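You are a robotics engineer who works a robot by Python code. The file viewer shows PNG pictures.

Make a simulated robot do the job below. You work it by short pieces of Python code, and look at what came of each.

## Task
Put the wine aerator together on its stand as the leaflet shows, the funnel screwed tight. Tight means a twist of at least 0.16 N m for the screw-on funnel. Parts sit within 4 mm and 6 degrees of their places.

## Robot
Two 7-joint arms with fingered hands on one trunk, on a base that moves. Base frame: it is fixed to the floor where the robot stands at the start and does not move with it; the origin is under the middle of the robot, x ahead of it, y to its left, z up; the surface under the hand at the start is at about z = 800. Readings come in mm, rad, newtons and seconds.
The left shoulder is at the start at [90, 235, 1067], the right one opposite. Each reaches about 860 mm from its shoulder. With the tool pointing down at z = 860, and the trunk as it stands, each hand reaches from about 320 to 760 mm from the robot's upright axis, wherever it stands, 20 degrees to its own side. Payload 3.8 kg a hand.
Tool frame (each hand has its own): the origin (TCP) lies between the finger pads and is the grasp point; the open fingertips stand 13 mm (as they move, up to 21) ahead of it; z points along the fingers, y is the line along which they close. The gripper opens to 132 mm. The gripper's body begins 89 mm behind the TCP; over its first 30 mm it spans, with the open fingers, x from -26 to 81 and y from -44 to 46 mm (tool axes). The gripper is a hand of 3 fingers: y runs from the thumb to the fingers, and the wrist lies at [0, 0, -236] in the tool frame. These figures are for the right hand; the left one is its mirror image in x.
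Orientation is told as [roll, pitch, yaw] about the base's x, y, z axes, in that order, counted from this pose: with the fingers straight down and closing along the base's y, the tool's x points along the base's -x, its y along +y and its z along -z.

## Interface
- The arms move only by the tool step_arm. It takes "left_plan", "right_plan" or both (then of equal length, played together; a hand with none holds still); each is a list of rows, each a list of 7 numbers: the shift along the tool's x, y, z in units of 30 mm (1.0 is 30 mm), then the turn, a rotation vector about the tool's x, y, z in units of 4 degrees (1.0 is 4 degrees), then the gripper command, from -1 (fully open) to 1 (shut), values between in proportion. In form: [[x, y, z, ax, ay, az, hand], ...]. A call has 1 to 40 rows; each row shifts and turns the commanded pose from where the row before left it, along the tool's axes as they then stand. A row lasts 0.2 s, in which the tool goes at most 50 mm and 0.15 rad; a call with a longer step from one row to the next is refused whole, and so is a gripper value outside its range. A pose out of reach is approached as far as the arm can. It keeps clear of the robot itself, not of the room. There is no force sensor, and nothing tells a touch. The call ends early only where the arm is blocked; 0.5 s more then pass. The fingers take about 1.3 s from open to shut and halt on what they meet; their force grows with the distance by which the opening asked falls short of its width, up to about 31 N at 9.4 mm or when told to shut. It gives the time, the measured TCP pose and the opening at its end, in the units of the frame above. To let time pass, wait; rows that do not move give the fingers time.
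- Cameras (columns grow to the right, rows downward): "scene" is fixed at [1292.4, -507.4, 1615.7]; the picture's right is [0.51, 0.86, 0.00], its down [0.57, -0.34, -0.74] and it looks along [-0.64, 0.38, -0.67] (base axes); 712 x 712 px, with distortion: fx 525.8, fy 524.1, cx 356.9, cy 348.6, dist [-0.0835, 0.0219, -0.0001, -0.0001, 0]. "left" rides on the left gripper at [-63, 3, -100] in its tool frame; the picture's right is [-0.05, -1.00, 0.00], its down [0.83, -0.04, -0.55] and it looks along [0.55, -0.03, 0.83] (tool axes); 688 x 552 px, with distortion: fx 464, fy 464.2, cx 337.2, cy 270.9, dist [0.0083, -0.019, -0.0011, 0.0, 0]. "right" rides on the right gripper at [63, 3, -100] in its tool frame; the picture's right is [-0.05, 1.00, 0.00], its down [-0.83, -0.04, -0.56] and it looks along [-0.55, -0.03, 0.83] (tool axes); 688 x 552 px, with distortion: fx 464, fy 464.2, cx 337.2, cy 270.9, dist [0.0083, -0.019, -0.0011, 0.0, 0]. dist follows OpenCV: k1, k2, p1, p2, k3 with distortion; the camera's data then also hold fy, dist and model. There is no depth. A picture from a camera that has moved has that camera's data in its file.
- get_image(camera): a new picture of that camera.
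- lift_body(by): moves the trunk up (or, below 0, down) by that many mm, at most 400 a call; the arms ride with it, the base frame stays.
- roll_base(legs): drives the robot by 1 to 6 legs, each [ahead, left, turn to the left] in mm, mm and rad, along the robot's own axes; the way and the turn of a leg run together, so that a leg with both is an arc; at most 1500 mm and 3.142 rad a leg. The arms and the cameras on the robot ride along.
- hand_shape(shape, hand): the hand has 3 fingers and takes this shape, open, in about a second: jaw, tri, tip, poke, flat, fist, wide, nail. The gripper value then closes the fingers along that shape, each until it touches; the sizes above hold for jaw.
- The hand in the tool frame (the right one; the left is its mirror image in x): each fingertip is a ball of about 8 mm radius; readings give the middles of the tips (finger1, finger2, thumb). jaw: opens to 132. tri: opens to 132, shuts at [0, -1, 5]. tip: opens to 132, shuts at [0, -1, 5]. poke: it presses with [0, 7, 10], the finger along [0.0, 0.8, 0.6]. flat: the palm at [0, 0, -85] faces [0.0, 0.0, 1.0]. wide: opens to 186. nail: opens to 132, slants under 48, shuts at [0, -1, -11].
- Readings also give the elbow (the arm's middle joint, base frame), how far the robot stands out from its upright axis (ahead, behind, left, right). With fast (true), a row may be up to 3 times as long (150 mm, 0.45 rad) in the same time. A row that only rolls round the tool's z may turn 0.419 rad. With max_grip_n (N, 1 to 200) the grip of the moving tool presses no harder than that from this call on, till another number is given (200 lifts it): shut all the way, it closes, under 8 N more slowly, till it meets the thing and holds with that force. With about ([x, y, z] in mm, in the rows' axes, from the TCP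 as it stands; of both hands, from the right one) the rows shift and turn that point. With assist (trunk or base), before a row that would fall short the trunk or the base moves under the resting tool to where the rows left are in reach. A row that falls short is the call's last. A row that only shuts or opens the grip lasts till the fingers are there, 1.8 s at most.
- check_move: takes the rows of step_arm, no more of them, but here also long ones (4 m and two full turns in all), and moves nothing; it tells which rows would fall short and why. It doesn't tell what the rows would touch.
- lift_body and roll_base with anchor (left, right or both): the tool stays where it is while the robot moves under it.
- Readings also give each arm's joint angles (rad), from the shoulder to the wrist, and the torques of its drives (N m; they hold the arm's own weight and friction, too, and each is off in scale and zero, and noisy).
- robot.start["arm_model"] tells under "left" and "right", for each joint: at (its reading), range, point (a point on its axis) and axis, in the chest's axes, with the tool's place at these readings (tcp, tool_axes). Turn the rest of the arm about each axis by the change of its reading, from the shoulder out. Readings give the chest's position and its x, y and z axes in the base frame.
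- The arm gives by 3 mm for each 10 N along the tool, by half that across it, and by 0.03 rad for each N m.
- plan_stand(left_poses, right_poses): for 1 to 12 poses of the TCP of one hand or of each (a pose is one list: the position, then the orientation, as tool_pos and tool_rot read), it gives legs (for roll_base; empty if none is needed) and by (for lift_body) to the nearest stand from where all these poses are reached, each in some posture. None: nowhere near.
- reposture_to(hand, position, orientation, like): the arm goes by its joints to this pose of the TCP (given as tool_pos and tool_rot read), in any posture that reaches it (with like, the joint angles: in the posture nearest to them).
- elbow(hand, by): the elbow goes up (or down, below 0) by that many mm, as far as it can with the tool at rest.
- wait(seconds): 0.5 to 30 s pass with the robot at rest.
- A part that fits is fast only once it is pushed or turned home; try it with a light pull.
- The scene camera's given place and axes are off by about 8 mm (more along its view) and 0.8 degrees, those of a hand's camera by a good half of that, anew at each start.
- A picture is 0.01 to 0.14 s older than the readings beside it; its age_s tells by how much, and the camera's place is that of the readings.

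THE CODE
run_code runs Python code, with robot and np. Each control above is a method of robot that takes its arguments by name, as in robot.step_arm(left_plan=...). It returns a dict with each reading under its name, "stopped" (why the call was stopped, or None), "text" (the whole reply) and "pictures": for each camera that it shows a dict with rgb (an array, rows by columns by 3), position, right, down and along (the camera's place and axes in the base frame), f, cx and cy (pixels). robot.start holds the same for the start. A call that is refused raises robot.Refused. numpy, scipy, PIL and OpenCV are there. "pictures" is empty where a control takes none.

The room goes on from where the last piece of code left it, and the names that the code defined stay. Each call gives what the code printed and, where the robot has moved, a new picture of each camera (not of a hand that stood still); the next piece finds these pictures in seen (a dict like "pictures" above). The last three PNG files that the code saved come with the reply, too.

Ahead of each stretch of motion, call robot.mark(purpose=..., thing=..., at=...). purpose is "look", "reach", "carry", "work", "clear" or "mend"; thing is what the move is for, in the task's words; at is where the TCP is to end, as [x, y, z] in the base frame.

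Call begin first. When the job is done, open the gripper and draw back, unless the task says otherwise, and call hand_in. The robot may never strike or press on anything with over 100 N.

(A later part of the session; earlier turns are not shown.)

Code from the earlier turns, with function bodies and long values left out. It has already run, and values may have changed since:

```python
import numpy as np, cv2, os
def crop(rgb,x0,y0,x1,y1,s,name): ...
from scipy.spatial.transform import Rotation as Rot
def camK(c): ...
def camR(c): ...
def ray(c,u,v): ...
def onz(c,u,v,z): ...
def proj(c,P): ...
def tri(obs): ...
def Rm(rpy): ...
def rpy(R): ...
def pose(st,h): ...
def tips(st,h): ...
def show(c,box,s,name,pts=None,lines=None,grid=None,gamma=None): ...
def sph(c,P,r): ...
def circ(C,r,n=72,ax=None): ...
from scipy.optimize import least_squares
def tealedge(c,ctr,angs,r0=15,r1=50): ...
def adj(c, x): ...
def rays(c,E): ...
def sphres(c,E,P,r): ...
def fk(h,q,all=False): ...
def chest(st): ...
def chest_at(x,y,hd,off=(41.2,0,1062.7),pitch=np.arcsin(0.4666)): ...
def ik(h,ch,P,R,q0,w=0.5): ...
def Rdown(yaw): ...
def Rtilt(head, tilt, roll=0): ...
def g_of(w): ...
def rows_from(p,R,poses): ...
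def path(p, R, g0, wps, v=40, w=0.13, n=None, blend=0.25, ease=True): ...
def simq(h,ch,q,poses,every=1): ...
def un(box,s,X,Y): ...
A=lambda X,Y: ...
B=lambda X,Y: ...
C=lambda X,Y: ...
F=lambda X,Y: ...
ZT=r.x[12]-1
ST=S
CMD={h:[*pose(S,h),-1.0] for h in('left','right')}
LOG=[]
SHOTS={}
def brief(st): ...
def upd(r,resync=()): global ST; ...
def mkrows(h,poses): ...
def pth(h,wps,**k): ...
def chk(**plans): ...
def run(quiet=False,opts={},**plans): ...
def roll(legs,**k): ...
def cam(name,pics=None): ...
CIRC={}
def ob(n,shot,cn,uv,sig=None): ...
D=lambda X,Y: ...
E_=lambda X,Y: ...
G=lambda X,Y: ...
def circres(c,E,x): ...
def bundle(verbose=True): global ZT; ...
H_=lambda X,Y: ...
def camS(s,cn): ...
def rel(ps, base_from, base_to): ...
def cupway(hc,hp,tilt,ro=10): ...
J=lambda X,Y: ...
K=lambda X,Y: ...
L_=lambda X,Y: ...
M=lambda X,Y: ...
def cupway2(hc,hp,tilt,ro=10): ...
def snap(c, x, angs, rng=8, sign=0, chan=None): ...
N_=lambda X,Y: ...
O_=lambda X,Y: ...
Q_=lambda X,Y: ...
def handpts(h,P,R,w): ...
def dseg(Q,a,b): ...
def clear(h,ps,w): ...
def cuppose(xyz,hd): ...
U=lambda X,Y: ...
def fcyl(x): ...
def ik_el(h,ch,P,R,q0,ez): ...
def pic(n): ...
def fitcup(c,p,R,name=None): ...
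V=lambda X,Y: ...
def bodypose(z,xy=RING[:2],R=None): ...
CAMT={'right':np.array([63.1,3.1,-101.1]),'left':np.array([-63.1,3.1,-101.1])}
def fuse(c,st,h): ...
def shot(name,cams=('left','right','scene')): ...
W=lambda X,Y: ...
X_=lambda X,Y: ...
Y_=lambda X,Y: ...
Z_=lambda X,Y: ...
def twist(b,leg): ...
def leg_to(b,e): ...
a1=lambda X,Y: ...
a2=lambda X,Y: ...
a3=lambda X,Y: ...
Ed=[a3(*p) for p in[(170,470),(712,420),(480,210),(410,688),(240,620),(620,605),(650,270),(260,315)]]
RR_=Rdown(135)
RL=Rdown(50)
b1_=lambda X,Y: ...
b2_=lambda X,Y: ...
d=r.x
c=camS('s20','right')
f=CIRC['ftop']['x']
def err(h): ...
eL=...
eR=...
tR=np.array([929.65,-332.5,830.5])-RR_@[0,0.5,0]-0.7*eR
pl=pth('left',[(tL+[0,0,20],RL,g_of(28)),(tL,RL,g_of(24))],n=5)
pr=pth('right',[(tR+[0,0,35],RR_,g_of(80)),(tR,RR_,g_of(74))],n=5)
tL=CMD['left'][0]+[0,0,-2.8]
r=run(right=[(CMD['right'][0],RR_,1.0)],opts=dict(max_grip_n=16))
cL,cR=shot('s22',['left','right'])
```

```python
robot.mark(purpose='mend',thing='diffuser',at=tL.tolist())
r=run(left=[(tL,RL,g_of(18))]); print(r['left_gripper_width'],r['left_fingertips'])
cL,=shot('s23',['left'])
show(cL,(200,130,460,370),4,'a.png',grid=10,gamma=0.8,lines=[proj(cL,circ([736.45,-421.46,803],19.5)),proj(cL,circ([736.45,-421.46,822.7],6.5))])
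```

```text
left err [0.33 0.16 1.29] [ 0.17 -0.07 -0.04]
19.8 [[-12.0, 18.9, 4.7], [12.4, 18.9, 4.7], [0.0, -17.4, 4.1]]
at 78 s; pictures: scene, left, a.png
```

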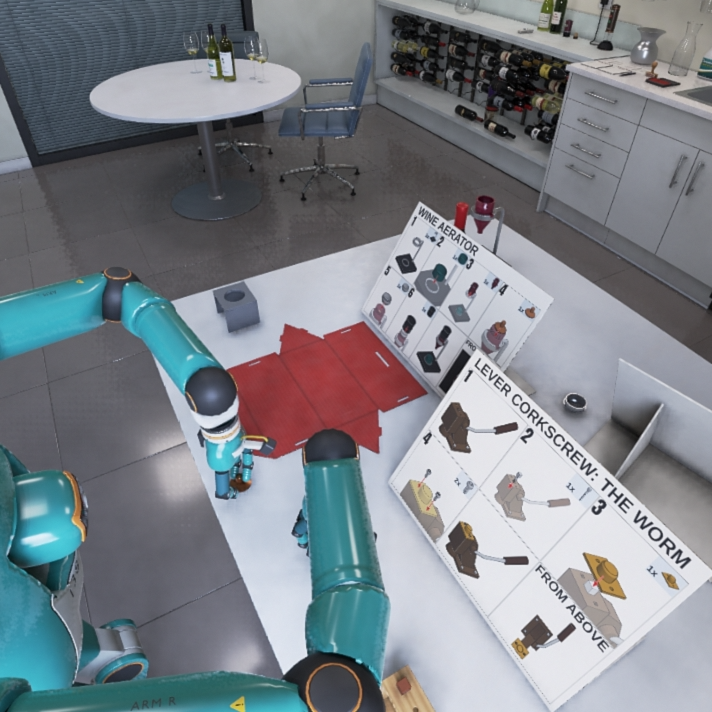

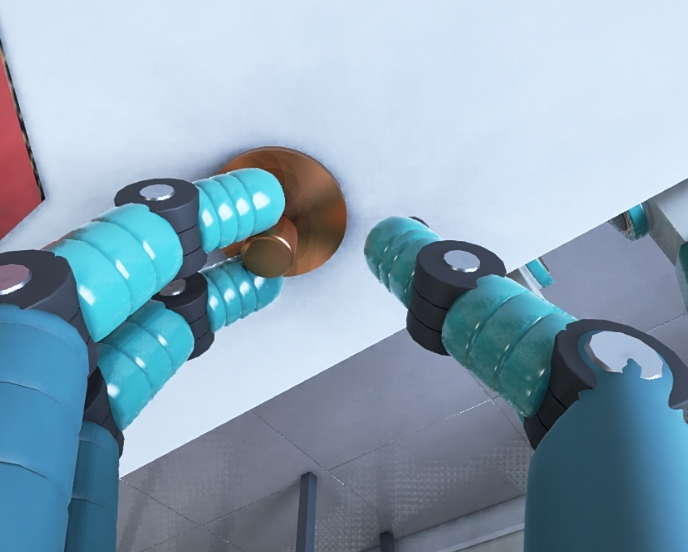

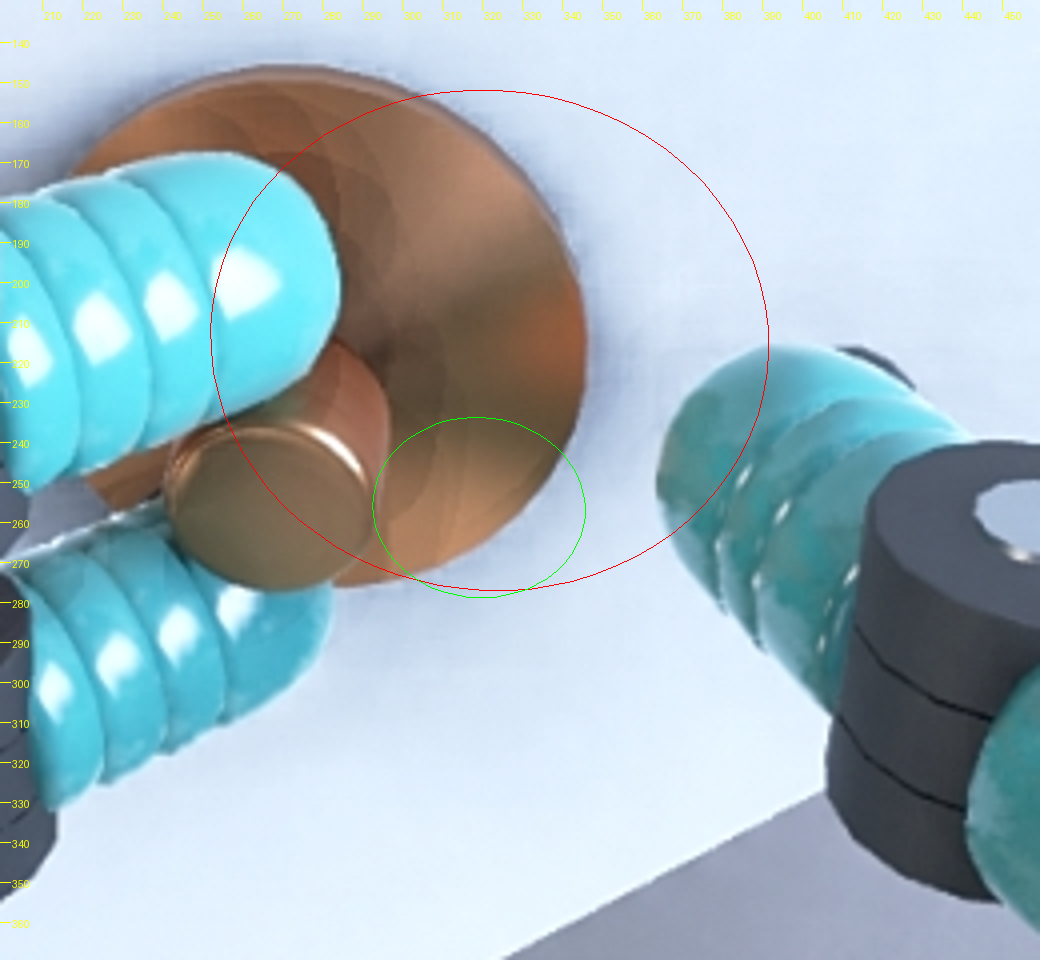

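```python
k1=lambda X,Y:un((200,130),4,X,Y)
def knob_in_tool(s,Ek,Ed,z=822.7):
    c=camS(s,'left'); p,R=pose(SHOTS[s][1],'left'); p=c['position']-camR(c).T@np.zeros(3)-(camS(s,'left')['position']-SHOTS[s][0]['left']['position'])-R@CAMT['left']
    r=least_squares(lambda x:circres(c,[k1(*q) for q in Ek],np.r_[x,z,6.4]),[736,-421]); k=np.r_[r.x,z]
    r2=least_squares(lambda x:circres(c,[k1(*q) for q in Ed],np.r_[x,803,19.5]),[736,-421]); d=np.r_[r2.x,803]
    print(s,'knob',k,R.T@(k-p),'disc',d,R.T@(d-p),r2.fun,'tips',SHOTS[s][1]['left_fingertips'])
knob_in_tool('s21',[(376,480),(585,485),(480,572),(480,396)],[(480,73),(765,320),(660,135),(320,115),(480,574)])
knob_in_tool('s22',[(320,510),(525,512),(430,603),(425,424)],[(440,86),(727,335),(620,142),(280,128)])
knob_in_tool('s23',[(162,500),(375,505),(272,592),(270,416)],[(290,81),(587,350),(480,138),(130,125),(450,560)])
print(ST['left_joint torques'],[l['left_joint torques'] for l in LOG[-5:-1]])
```

```text
s21 knob [ 736.79 -422.57  822.7 ] [-0.4   1.27  2.06] disc [ 736.45 -422.4   803.  ] [-0.26  1.62 21.76] [ 0.03 -0.83  0.48 -0.87 -0.57] tips [[-12.0, 20.6, 4.2], [12.3, 20.0, 4.6], [0.8, -21.2, 3.9]]
s22 knob [ 733.53 -419.66  822.7 ] [0.63 4.83 0.17] disc [ 734.43 -419.37  803.  ] [-0.15  4.31 19.87] [ 0.42  0.01 -0.25 -0.26] tips [[-12.8, 7.7, 5.3], [12.2, 9.3, 5.6], [-0.3, -7.4, 4.2]]
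s23 knob [ 726.41 -413.4   822.7 ] [ 0.53 14.23  0.07] disc [ 726.98 -413.28  803.  ] [ 0.12 13.86 19.77] [ 0.52  0.76 -1.01 -0.11 -0.49] tips [[-12.0, 18.9, 4.7], [12.4, 18.9, 4.7], [0.0, -17.4, 4.1]]
[13.78, 4.24, 5.92, 1.4, -0.14, -0.09, 0.02] [[13.76, 4.56, 6.33, 0.61, -0.08, 0.0, -0.03], [14.17, 4.48, 6.0, 1.44, -0.06, -0.1, 0.02], [13.22, 3.65, 5.73, 1.22, -0.18, -0.06, 0.01], [13.74, 4.15, 5.83, 1.29, -0.16, -0.08, 0.01]]
at 78 s; pictures: none, as the robot has not moved
```

```python
ey=RL[:,1]; P=CMD['left'][0].copy(); g=g_of(18)
ps=[(P+[0,0,-1.2]+ey*0.5,RL,g),(P+[0,0,-2.4]+ey*3.5,RL,g),(P+[0,0,-3.4]+ey*6.5,RL,g),(P+[0,0,-3.8]+ey*9.5,RL,g)]
r=run(left=ps); print(r['left_gripper_width'],r['left_fingertips'],tips(r,'left'),r['left_joint torques'])
cL,=shot('s24',['left'])
show(cL,(200,130,460,370),4,'a.png',grid=10,gamma=0.8,lines=[proj(cL,circ([726.98,-413.28,803],19.5)),proj(cL,circ([726.7,-413.3,822.7],6.5))])
```

```text
left err [ 0.91 -1.15  2.79] [ 0.24  0.02 -0.04]
18.1 [[-11.0, 17.2, 5.2], [12.1, 15.9, 4.4], [0.0, -17.4, 4.1]] [[ 724.51 -397.69  815.28]
 [ 710.64 -416.22  816.01]
 [ 743.92 -428.38  816.25]] [12.46, 4.31, 4.76, 1.03, 0.0, -0.04, 0.0]
at 80 s; pictures: scene, left, a.png
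```

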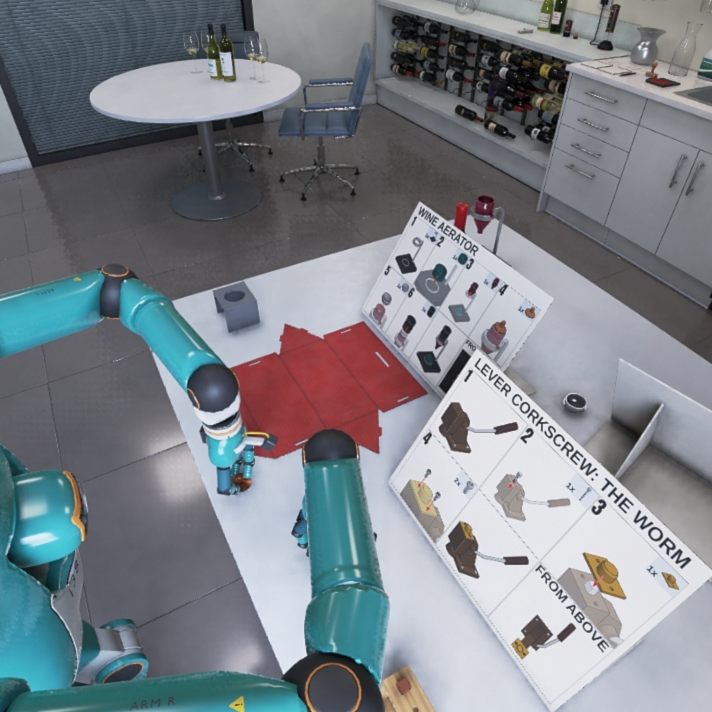

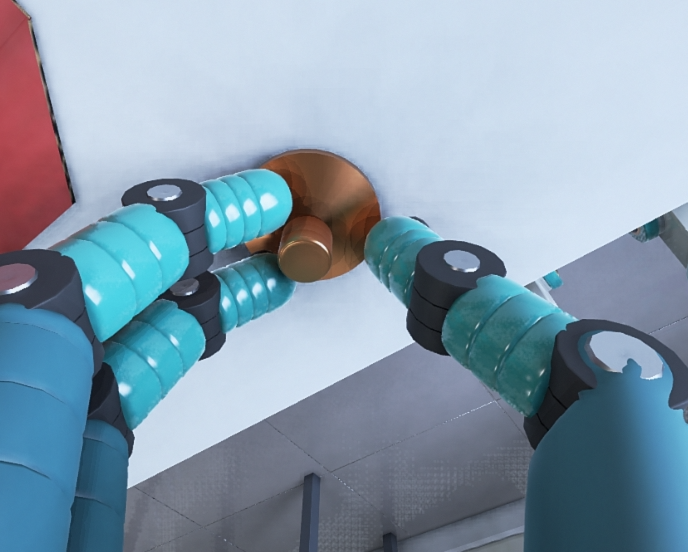

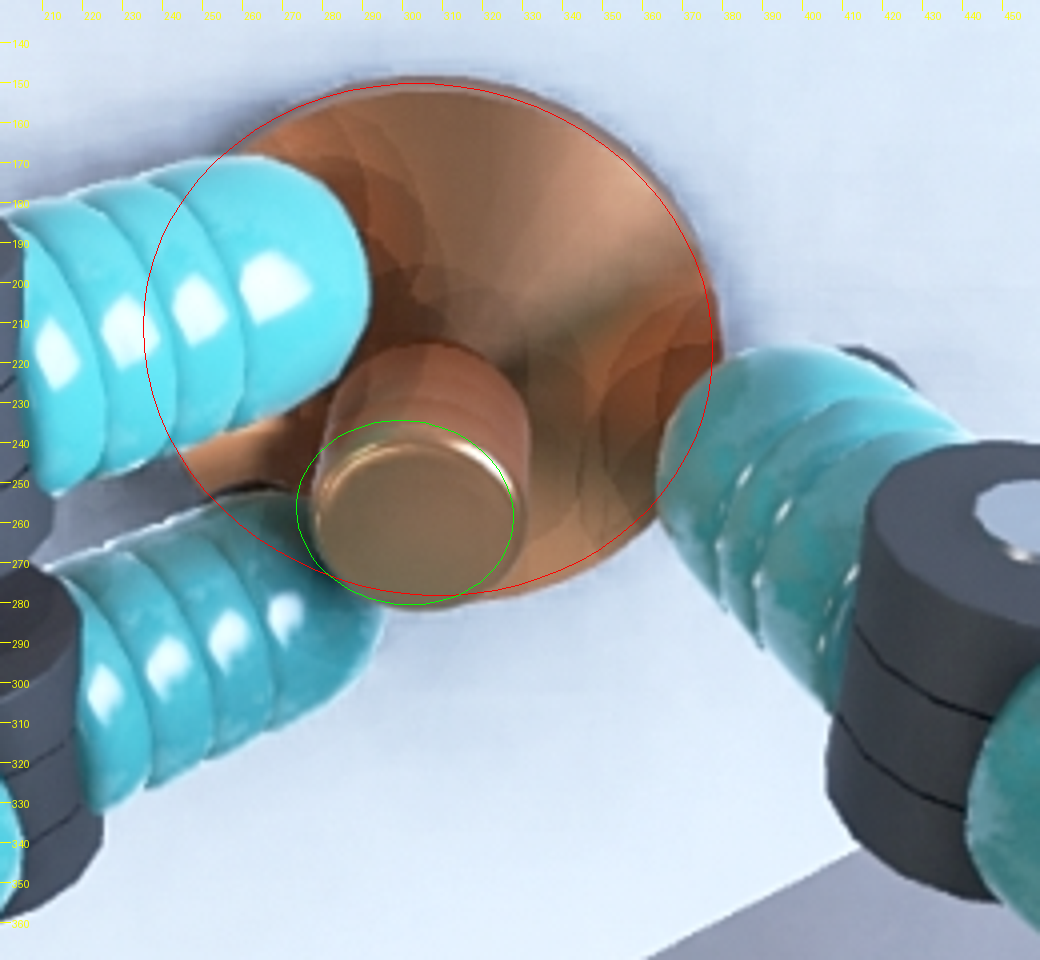

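```python
knob_in_tool('s24',[(311,520),(527,522),(420,612),(420,434)],[(430,90),(723,345),(610,148),(265,140),(600,560)])
c=camS('s24','left'); pc=SHOTS['s24'][0]['left']['position']-pose(ST,'left')[1]@CAMT['left']
r_=least_squares(lambda x:circres(c,[k1(*q) for q in[(430,90),(723,345),(610,148),(265,140),(600,560)]],np.r_[x,803,19.5]),[727,-413]); kt=RL.T@(np.r_[r_.x,803]-pc); print(kt)
d=RL@np.array([kt[0]+6.1,kt[1]-0.0,0]); tL=CMD['left'][0]+d+[0,0,3.6]; print(d)
robot.mark(purpose='reach',thing='diffuser',at=tL.tolist())
r=run(left=[(CMD['left'][0]+d*0.5+[0,0,3.6],RL,g_of(18)),(tL,RL,g_of(18)),(tL,RL,g_of(2))],opts=dict(max_grip_n=8)); print(r['left_gripper_width'],r['left_fingertips'],tips(r,'left'))
cL,=shot('s25',['left'])
show(cL,(200,110,460,350),4,'a.png',grid=10,gamma=0.8)
```

```text
s24 knob [ 726.91 -414.36  822.7 ] [-0.2   4.63 -2.03] disc [ 727.29 -414.1   803.  ] [-0.59  4.45 17.67] [-0.19  0.06  0.06  0.31  0.2 ] tips [[-11.0, 17.2, 5.2], [12.1, 15.9, 4.4], [0.0, -17.4, 4.1]]
[-0.64  4.5  17.65]
[-6.96 -1.28  0.  ]
left err [ 2.26 -1.57  0.79] [ 0.17 -0.07 -0.04]
3.9 [[-11.7, 9.6, 6.3], [11.9, 7.7, 4.6], [-0.6, -12.4, 3.6]] [[ 725.18 -403.75  815.74]
 [ 711.45 -423.04  817.37]
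 [ 734.88 -426.41  818.39]]
at 81 s; pictures: scene, left, a.png
```

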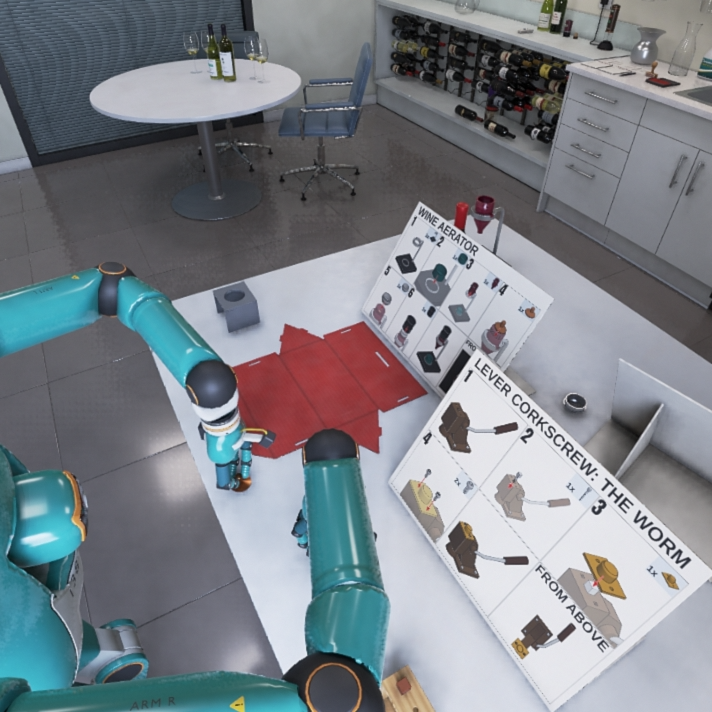

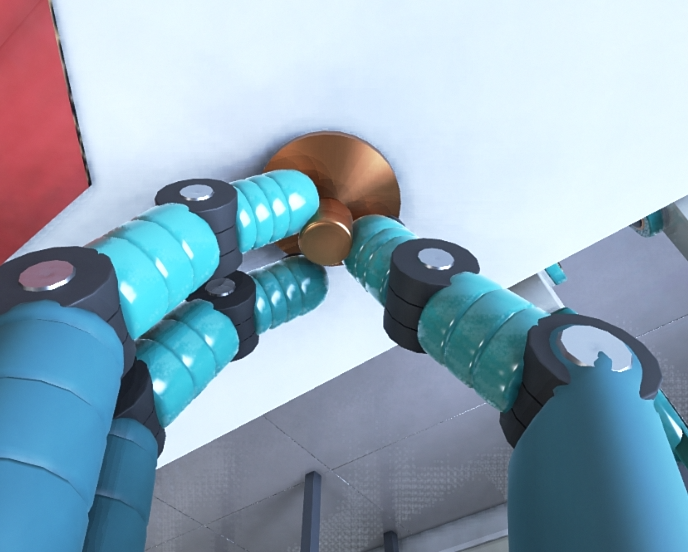

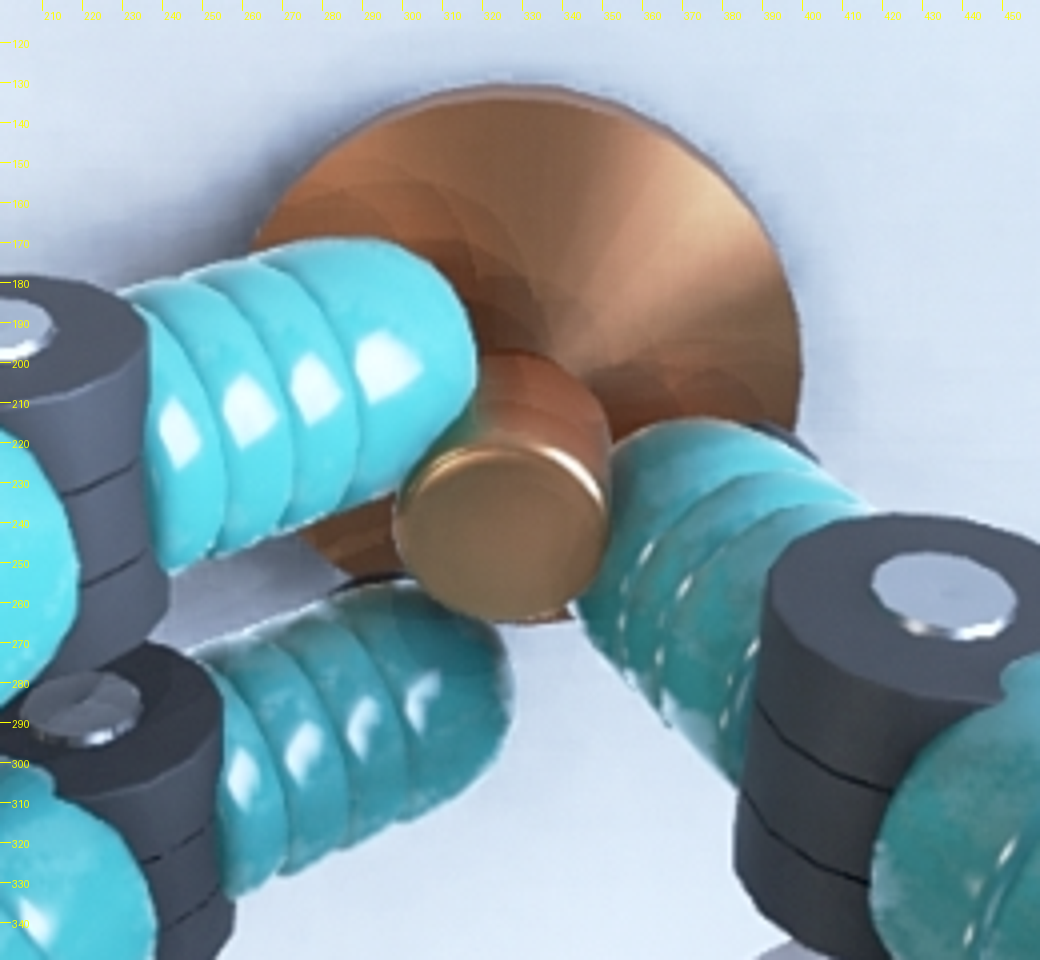

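```python
knob_in_tool('s25',[(393,520),(610,522),(502,622),(502,436)],[(510,97),(803,370),(690,158),(330,150)])
bnow=np.array(ST['robot x, y, heading'])
def b2w(b,v): return np.array([b[0],b[1],0])+Rot.from_euler('z',b[2]).as_matrix()@np.array(v,float)
hd=np.degrees(bnow[2]); PL=CMD['left'][0]; PR=CMD['right'][0]; gL=CMD['left'][2]
pl=path(PL,RL,gL,[(PL+[0,0,30],RL,gL),(b2w(bnow,[410,150,1085]),Rdown(hd-150),gL)],n=16,v=14,w=0.14,blend=0.3)
pr=path(PR,RR_,1,[(PR+[0,0,30],RR_,1),(b2w(bnow,[420,-220,1095]),Rdown(hd+125),1)],n=16,v=14,w=0.14,blend=0.3)
rows=mkrows('left',pl); print(np.round(np.array(rows)[:,2]*30),np.abs(np.array(rows)[:,5]).max()*4)
chk(left=pl,right=pr)
for bt in([450,880,-np.pi/2],[480,870,-np.pi/2]):
    wl=rel([(np.array([391,407,1050.]),Rdown(120),0),(np.array([391,407,1020.]),Rdown(120),0),(np.array([430,430,1090.]),Rdown(120),0),(np.array([850,400,980.]),Rdown(100),0),(np.array([900,253,900.]),Rdown(90),0),(np.array([900,253,815.]),Rdown(90),0)],bnow,bt)
    r=robot.check_move(left_plan=mkrows('left',pl+wl)); print(bt,r['text'][:260])
    wr=rel([(np.array([391,407,1080.]),Rdown(35),0)]+[(np.array([391,407,1030.]),Rdown(35-a),0) for a in(0,80,160,240,310)],bnow,bt)
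    r=robot.check_move(right_plan=mkrows('right',pr+wr)); print(bt,r['text'][:260])
```

```text
s25 knob [ 723.72 -419.88  822.7 ] [ 1.17 -0.36 -0.85] disc [ 724.63 -419.57  803.  ] [ 0.4  -0.88 18.85] [ 0.2  -1.71  1.21 -1.45] tips [[-11.7, 9.6, 6.3], [11.9, 7.7, 4.6], [-0.6, -12.4, 3.6]]
[ -9. -18. -18. -18. -18. -18. -18. -18. -18. -18. -18. -18. -18. -18. -18.  -9.] 8.287124277368719
every row is in reach
left fingertips at the last pose, as now bent (base frame): [[703.0, -408.0, 1080.0], [689.0, -389.0, 1082.0], [678.0, -408.0, 1082.0]]
right fingertips at the last pose, as now bent (base frame): [[1087.0, -414.0, 1089.0], [1067.0, -428.0, 1089.0], [1040.0, -367.0, 1090.0]]
[450, 880, -1.5707963267948966] left hand would fall short: row 17, 18, 19, 22 (row 17: the arm would meet the other arm; short by 50.0 mm and 0.0 rad; the last pose is in reach with the trunk moved by -100.0 mm; with assist the robot looks for a place from which the rows are in reach)
left 
[450, 880, -1.5707963267948966] every row is in reach
right fingertips at the last pose, as now bent (base frame): [[932.0, -331.0, 1025.0], [929.0, -355.0, 1024.0], [865.0, -337.0, 1026.0]]
[480, 870, -1.5707963267948966] left hand would fall short: row 17, 18, 19 (row 17: the arm would meet the other arm; short by 72.0 mm and 0.0 rad; another posture of the arm reaches the last pose; with assist the robot looks for a place from which the rows are in reach)
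left fingertips at t
[480, 870, -1.5707963267948966] every row is in reach
right fingertips at the last pose, as now bent (base frame): [[962.0, -341.0, 1024.0], [959.0, -365.0, 1024.0], [895.0, -347.0, 1026.0]]
at 81 s; pictures: scene
```

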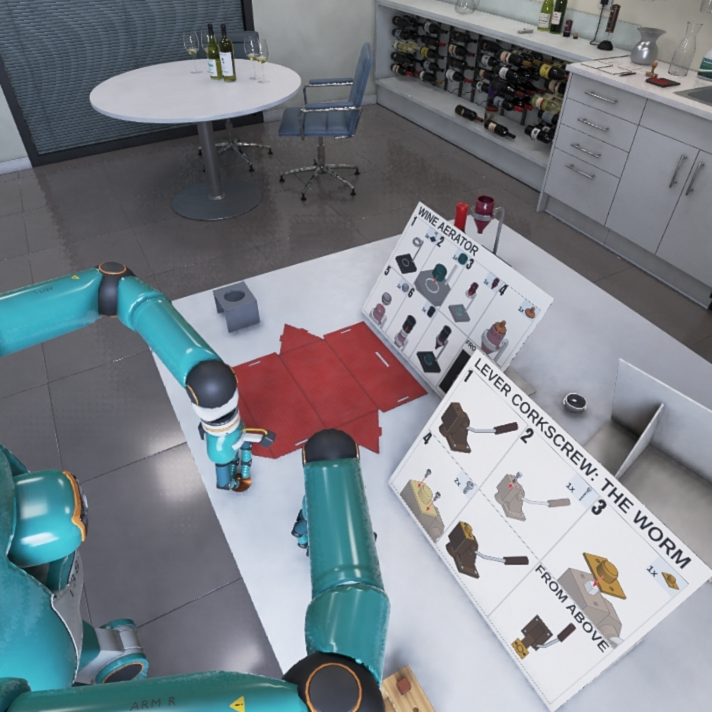

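```python
k1=lambda X,Y:un((200,110),4,X,Y); knob_in_tool('s25',[(393,520),(610,522),(502,622),(502,436)],[(510,97),(803,370),(690,158),(330,150)])
pr=path(PR,RR_,1,[(PR+[0,0,40],RR_,1),(b2w(bnow,[400,-320,1095]),Rdown(hd+115),1)],n=16,v=14,w=0.14,blend=0.3)
c_=chk(left=pl,right=pr)
robot.mark(purpose='carry',thing='diffuser and funnel',at=[391,407,1022])
r=run(left=pl,right=pr); brief(r); print(r['left_fingertips'],r['right_fingertips'])
cL,cR=shot('s26',['left','right'])
show(cL,(200,110,460,350),4,'a.png',grid=10,gamma=0.8)
```

```text
s25 knob [ 727.2  -415.52  822.7 ] [-4.41 -0.22 -0.83] disc [ 727.59 -415.4   803.  ] [-4.7  -0.46 18.87] [ 0.17 -0.9   0.64 -0.78] tips [[-11.7, 9.6, 6.3], [11.9, 7.7, 4.6], [-0.6, -12.4, 3.6]]
every row is in reach
left fingertips at the last pose, as now bent (base frame): [[703.0, -408.0, 1080.0], [689.0, -389.0, 1082.0], [678.0, -408.0, 1082.0]]
right fingertips at the last pose, as now bent (base frame): [[1183.0, -439.0, 1090.0], [1162.0, -449.0, 1090.0], [1145.0, -384.0, 1091.0]]
left err [-0.08 -0.66  0.7 ] [-0.07 -0.11  0.11]
right err [1.09 0.66 0.  ] [-0.05 -0.02  0.18]
t 85.2 stopped None base [835.6, -812.9, 1.565] chest [833.4, -810.9, 1159.5]
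left [687.9, -402.7, 1085.7] [  0.1  -0.1 -60.2] w 1.4 q [1.838, 1.112, -1.068, 1.929, 1.89, -1.775, 0.239] elb [416.9, -510.2, 1255.1]
right [1159.0, -414.1, 1095.0] [   0.1    0.  -155.2] w 48.5 q [1.648, 1.567, -0.963, 1.937, 1.915, -1.803, -2.752] elb [1350.1, -630.3, 1251.9]
[[-11.8, 11.3, 6.6], [11.5, 1.9, 3.1], [0.0, -10.4, 3.0]] [[11.5, 33.2, 5.5], [-11.9, 32.5, 5.2], [0.3, -33.5, 4.2]]
at 85 s; pictures: scene, right, left, a.png
```

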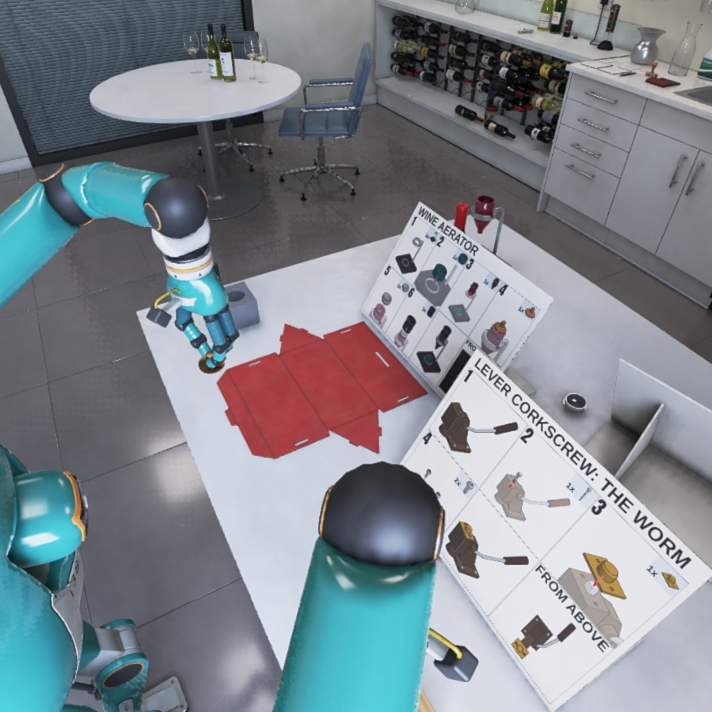

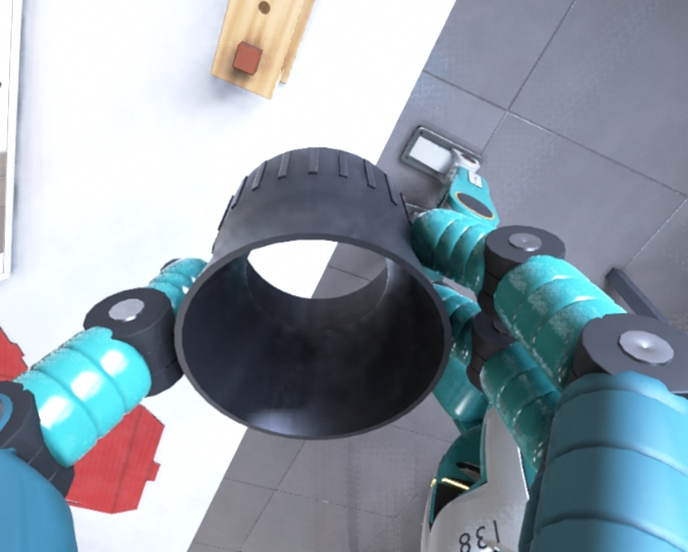

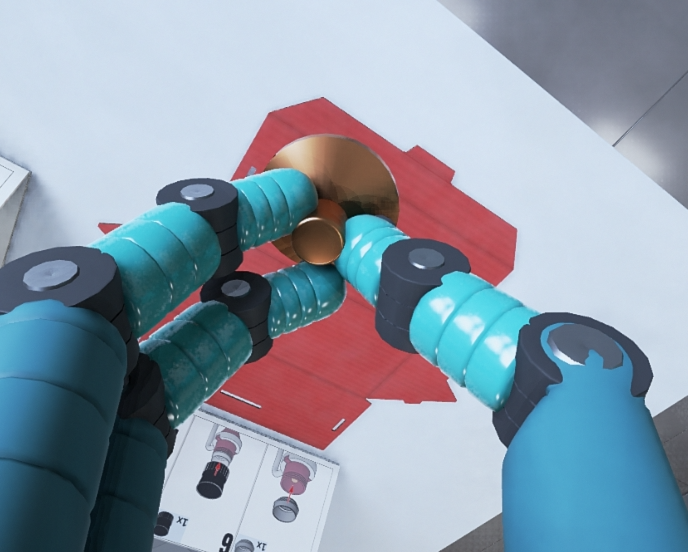

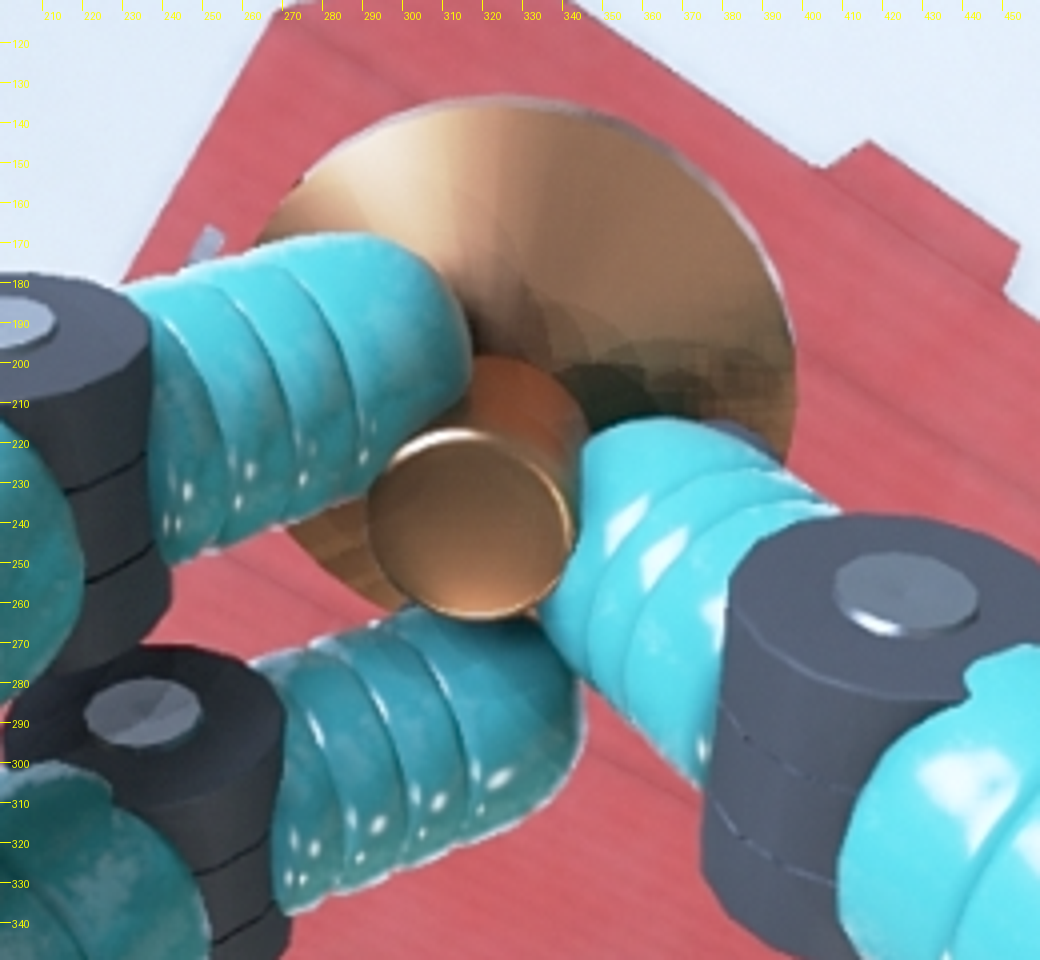

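```python
b0=np.array(ST['robot x, y, heading']); way=[np.array([120,-800,np.pi/2]),np.array([-215,-459,0]),np.array([-205,662,0])]
legs=[]; b=b0
for w in way: legs.append(leg_to(b,w)); b=w
print(np.round(legs,2)); r=roll(legs); brief(r); print(r['left_fingertips'],r['right_fingertips'])
cL,cR=shot('s27',['left','right'])
show(cL,(200,110,460,350),4,'a.png',grid=10,gamma=0.8)
```

```text
[[  10.83  715.64    0.01]
 [   4.71  530.93   -1.57]
 [  10.   1121.      0.  ]]
t 106.0 stopped None base [-173.6, 637.0, -0.032] chest [-167.6, 634.6, 1160.9]
left [245.7, 771.0, 1086.6] [  -0.1   -0.1 -151.7] w 1.3 q [1.836, 1.112, -1.066, 1.93, 1.89, -1.775, 0.237] elb [145.3, 1043.7, 1255.4]
right [222.7, 299.4, 1094.7] [  0.    0.  113.4] w 47.7 q [1.646, 1.567, -0.963, 1.939, 1.915, -1.803, -2.751] elb [1.4, 113.3, 1252.6]
[[-13.0, 9.8, 6.6], [11.5, 1.9, 3.1], [0.0, -10.4, 3.0]] [[11.0, 32.2, 4.9], [-11.9, 32.5, 5.2], [0.3, -33.5, 4.2]]
at 106 s; pictures: scene, right, left, a.png
```

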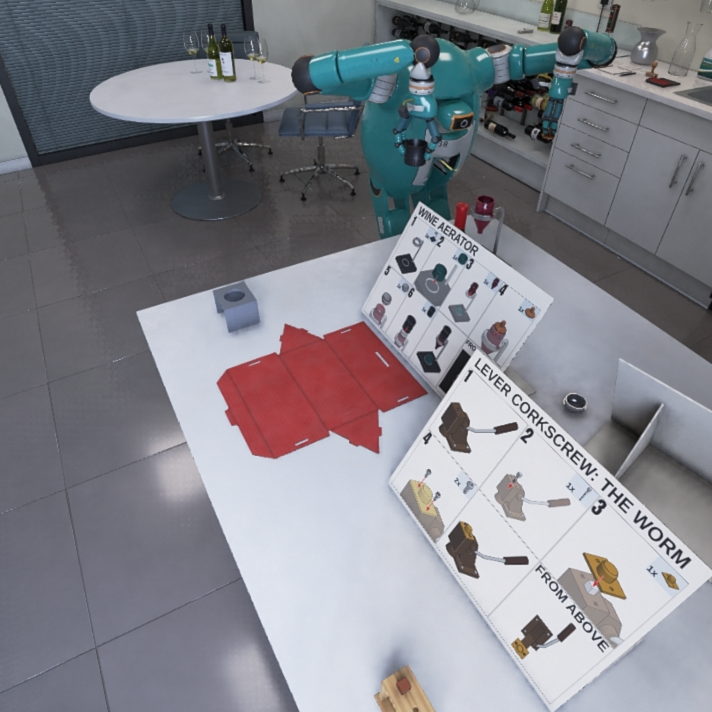

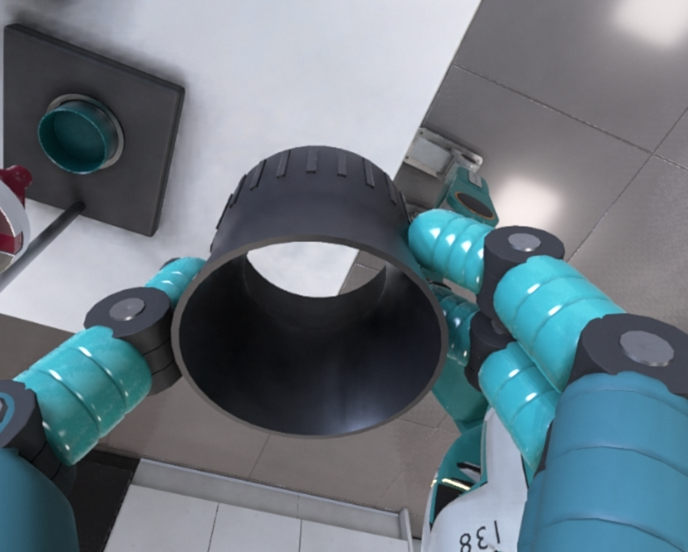

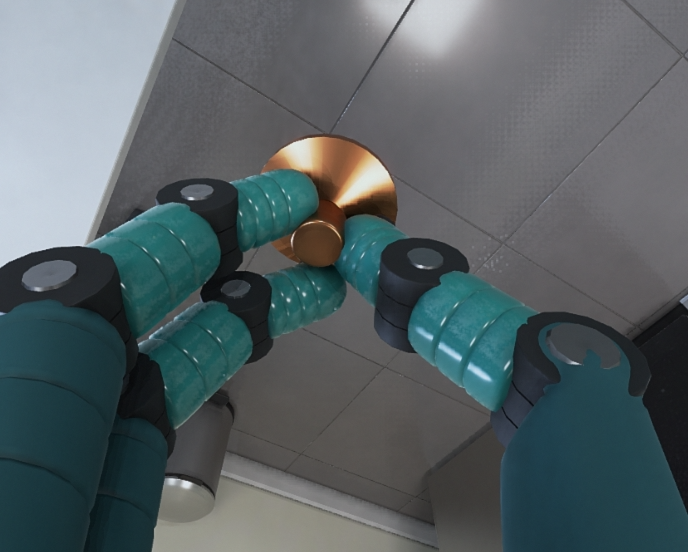

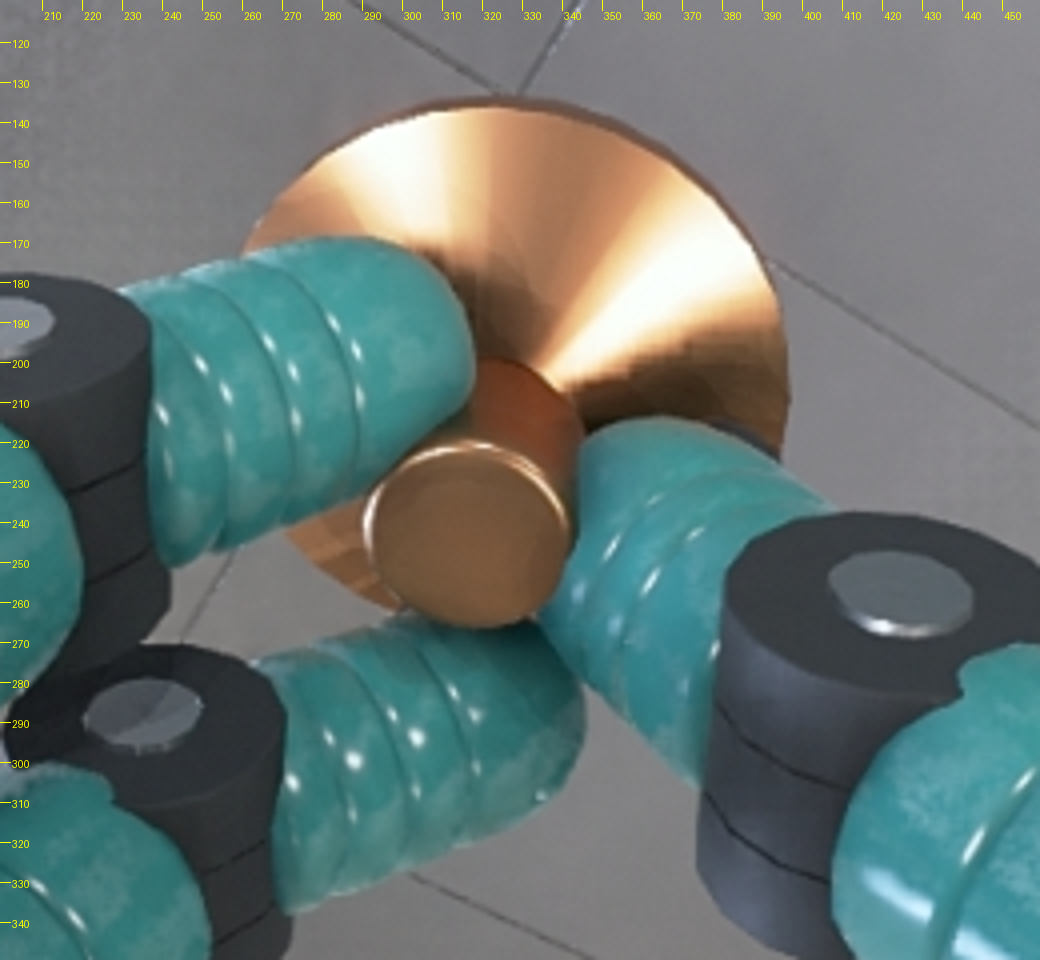

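```python
bnow=np.array(ST['robot x, y, heading']); gL=CMD['left'][2]
for bt in([450,870,-np.pi/2],[480,870,-np.pi/2],[500,860,-np.pi/2],[520,870,-1.62]):
    wl=rel([(np.array([391,407,1050.]),Rdown(120),0),(np.array([391,407,1020.]),Rdown(120),0),(np.array([430,430,1090.]),Rdown(120),0),(np.array([850,400,980.]),Rdown(100),0),(np.array([900,253,900.]),Rdown(90),0),(np.array([900,253,812.]),Rdown(90),0),(np.array([850,400,980.]),Rdown(100),0),(np.array([391,407,1060.]),Rdown(120),0)],bnow,bt)
    r=robot.check_move(left_plan=mkrows('left',wl)); print(bt,r['text'][:230])
c=camS('s27','left'); print([onz(c,*uv,0) for uv in[(175,40),(430,470),(640,330),(215,400)]])
```

```text
[450, 870, -1.5707963267948966] every row is in reach
left fingertips at the last pose, as now bent (base frame): [[281.0, 548.0, 1053.0], [299.0, 567.0, 1056.0], [282.0, 571.0, 1055.0]]
[480, 870, -1.5707963267948966] every row is in reach
left fingertips at the last pose, as now bent (base frame): [[280.0, 518.0, 1053.0], [298.0, 537.0, 1056.0], [282.0, 542.0, 1055.0]]
[500, 860, -1.5707963267948966] every row is in reach
left fingertips at the last pose, as now bent (base frame): [[270.0, 499.0, 1053.0], [287.0, 517.0, 1056.0], [271.0, 522.0, 1055.0]]
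[520, 870, -1.62] every row is in reach
left fingertips at the last pose, as now bent (base frame): [[286.0, 501.0, 1053.0], [303.0, 520.0, 1056.0], [286.0, 524.0, 1055.0]]
[array([516.39, 495.32,   0.  ]), array([1548.16, 2006.99,    0.  ]), array([ 556.63, 2128.8 ,    0.  ]), array([1611.49, 1046.3 ,    0.  ])]
at 106 s; pictures: scene
```

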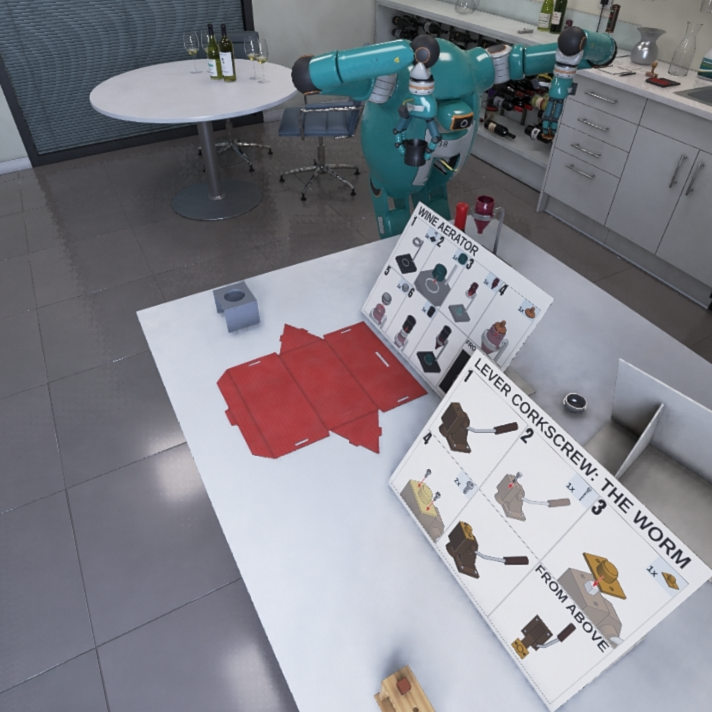

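```python
way=[np.array([175,975,-np.pi/2]),np.array([490,862,-np.pi/2])]; legs=[]; b=bnow
for w in way: legs.append(leg_to(b,w)); b=w
print(np.round(legs,2),[twist(bnow,np.array(legs[0])*s) for s in(.25,.5,.75)])
r=roll(legs); brief(r); print(r['left_fingertips'],r['right_fingertips'])
cL,cR=shot('s28',['left','right'])
show(cL,(200,110,460,350),4,'a.png',grid=10,gamma=0.8)
```

```text
[[ -0.3  536.99  -1.54]
 [113.   315.     0.  ]] [array([-143.99,  767.09,   -0.42]), array([-67.72, 876.57,  -0.8 ]), array([ 44.05, 949.42,  -1.19])]
t 114.3 stopped None base [493.4, 856.1, -1.585] chest [495.6, 852.4, 1161.1]
left [639.8, 441.3, 1087.6] [  0.   -0.2 119.5] w 1.2 q [1.836, 1.114, -1.066, 1.93, 1.89, -1.775, 0.237] elb [907.8, 546.0, 1254.4]
right [168.6, 456.4, 1094.8] [-0.1  0.  24.5] w 47.7 q [1.646, 1.567, -0.965, 1.939, 1.915, -1.803, -2.751] elb [-20.2, 671.6, 1253.6]
[[-13.0, 9.8, 6.6], [11.5, 1.9, 3.1], [0.0, -10.4, 3.0]] [[11.0, 32.2, 4.9], [-11.9, 32.5, 5.2], [0.3, -33.5, 4.2]]
at 114 s; pictures: scene, right, left, a.png
```

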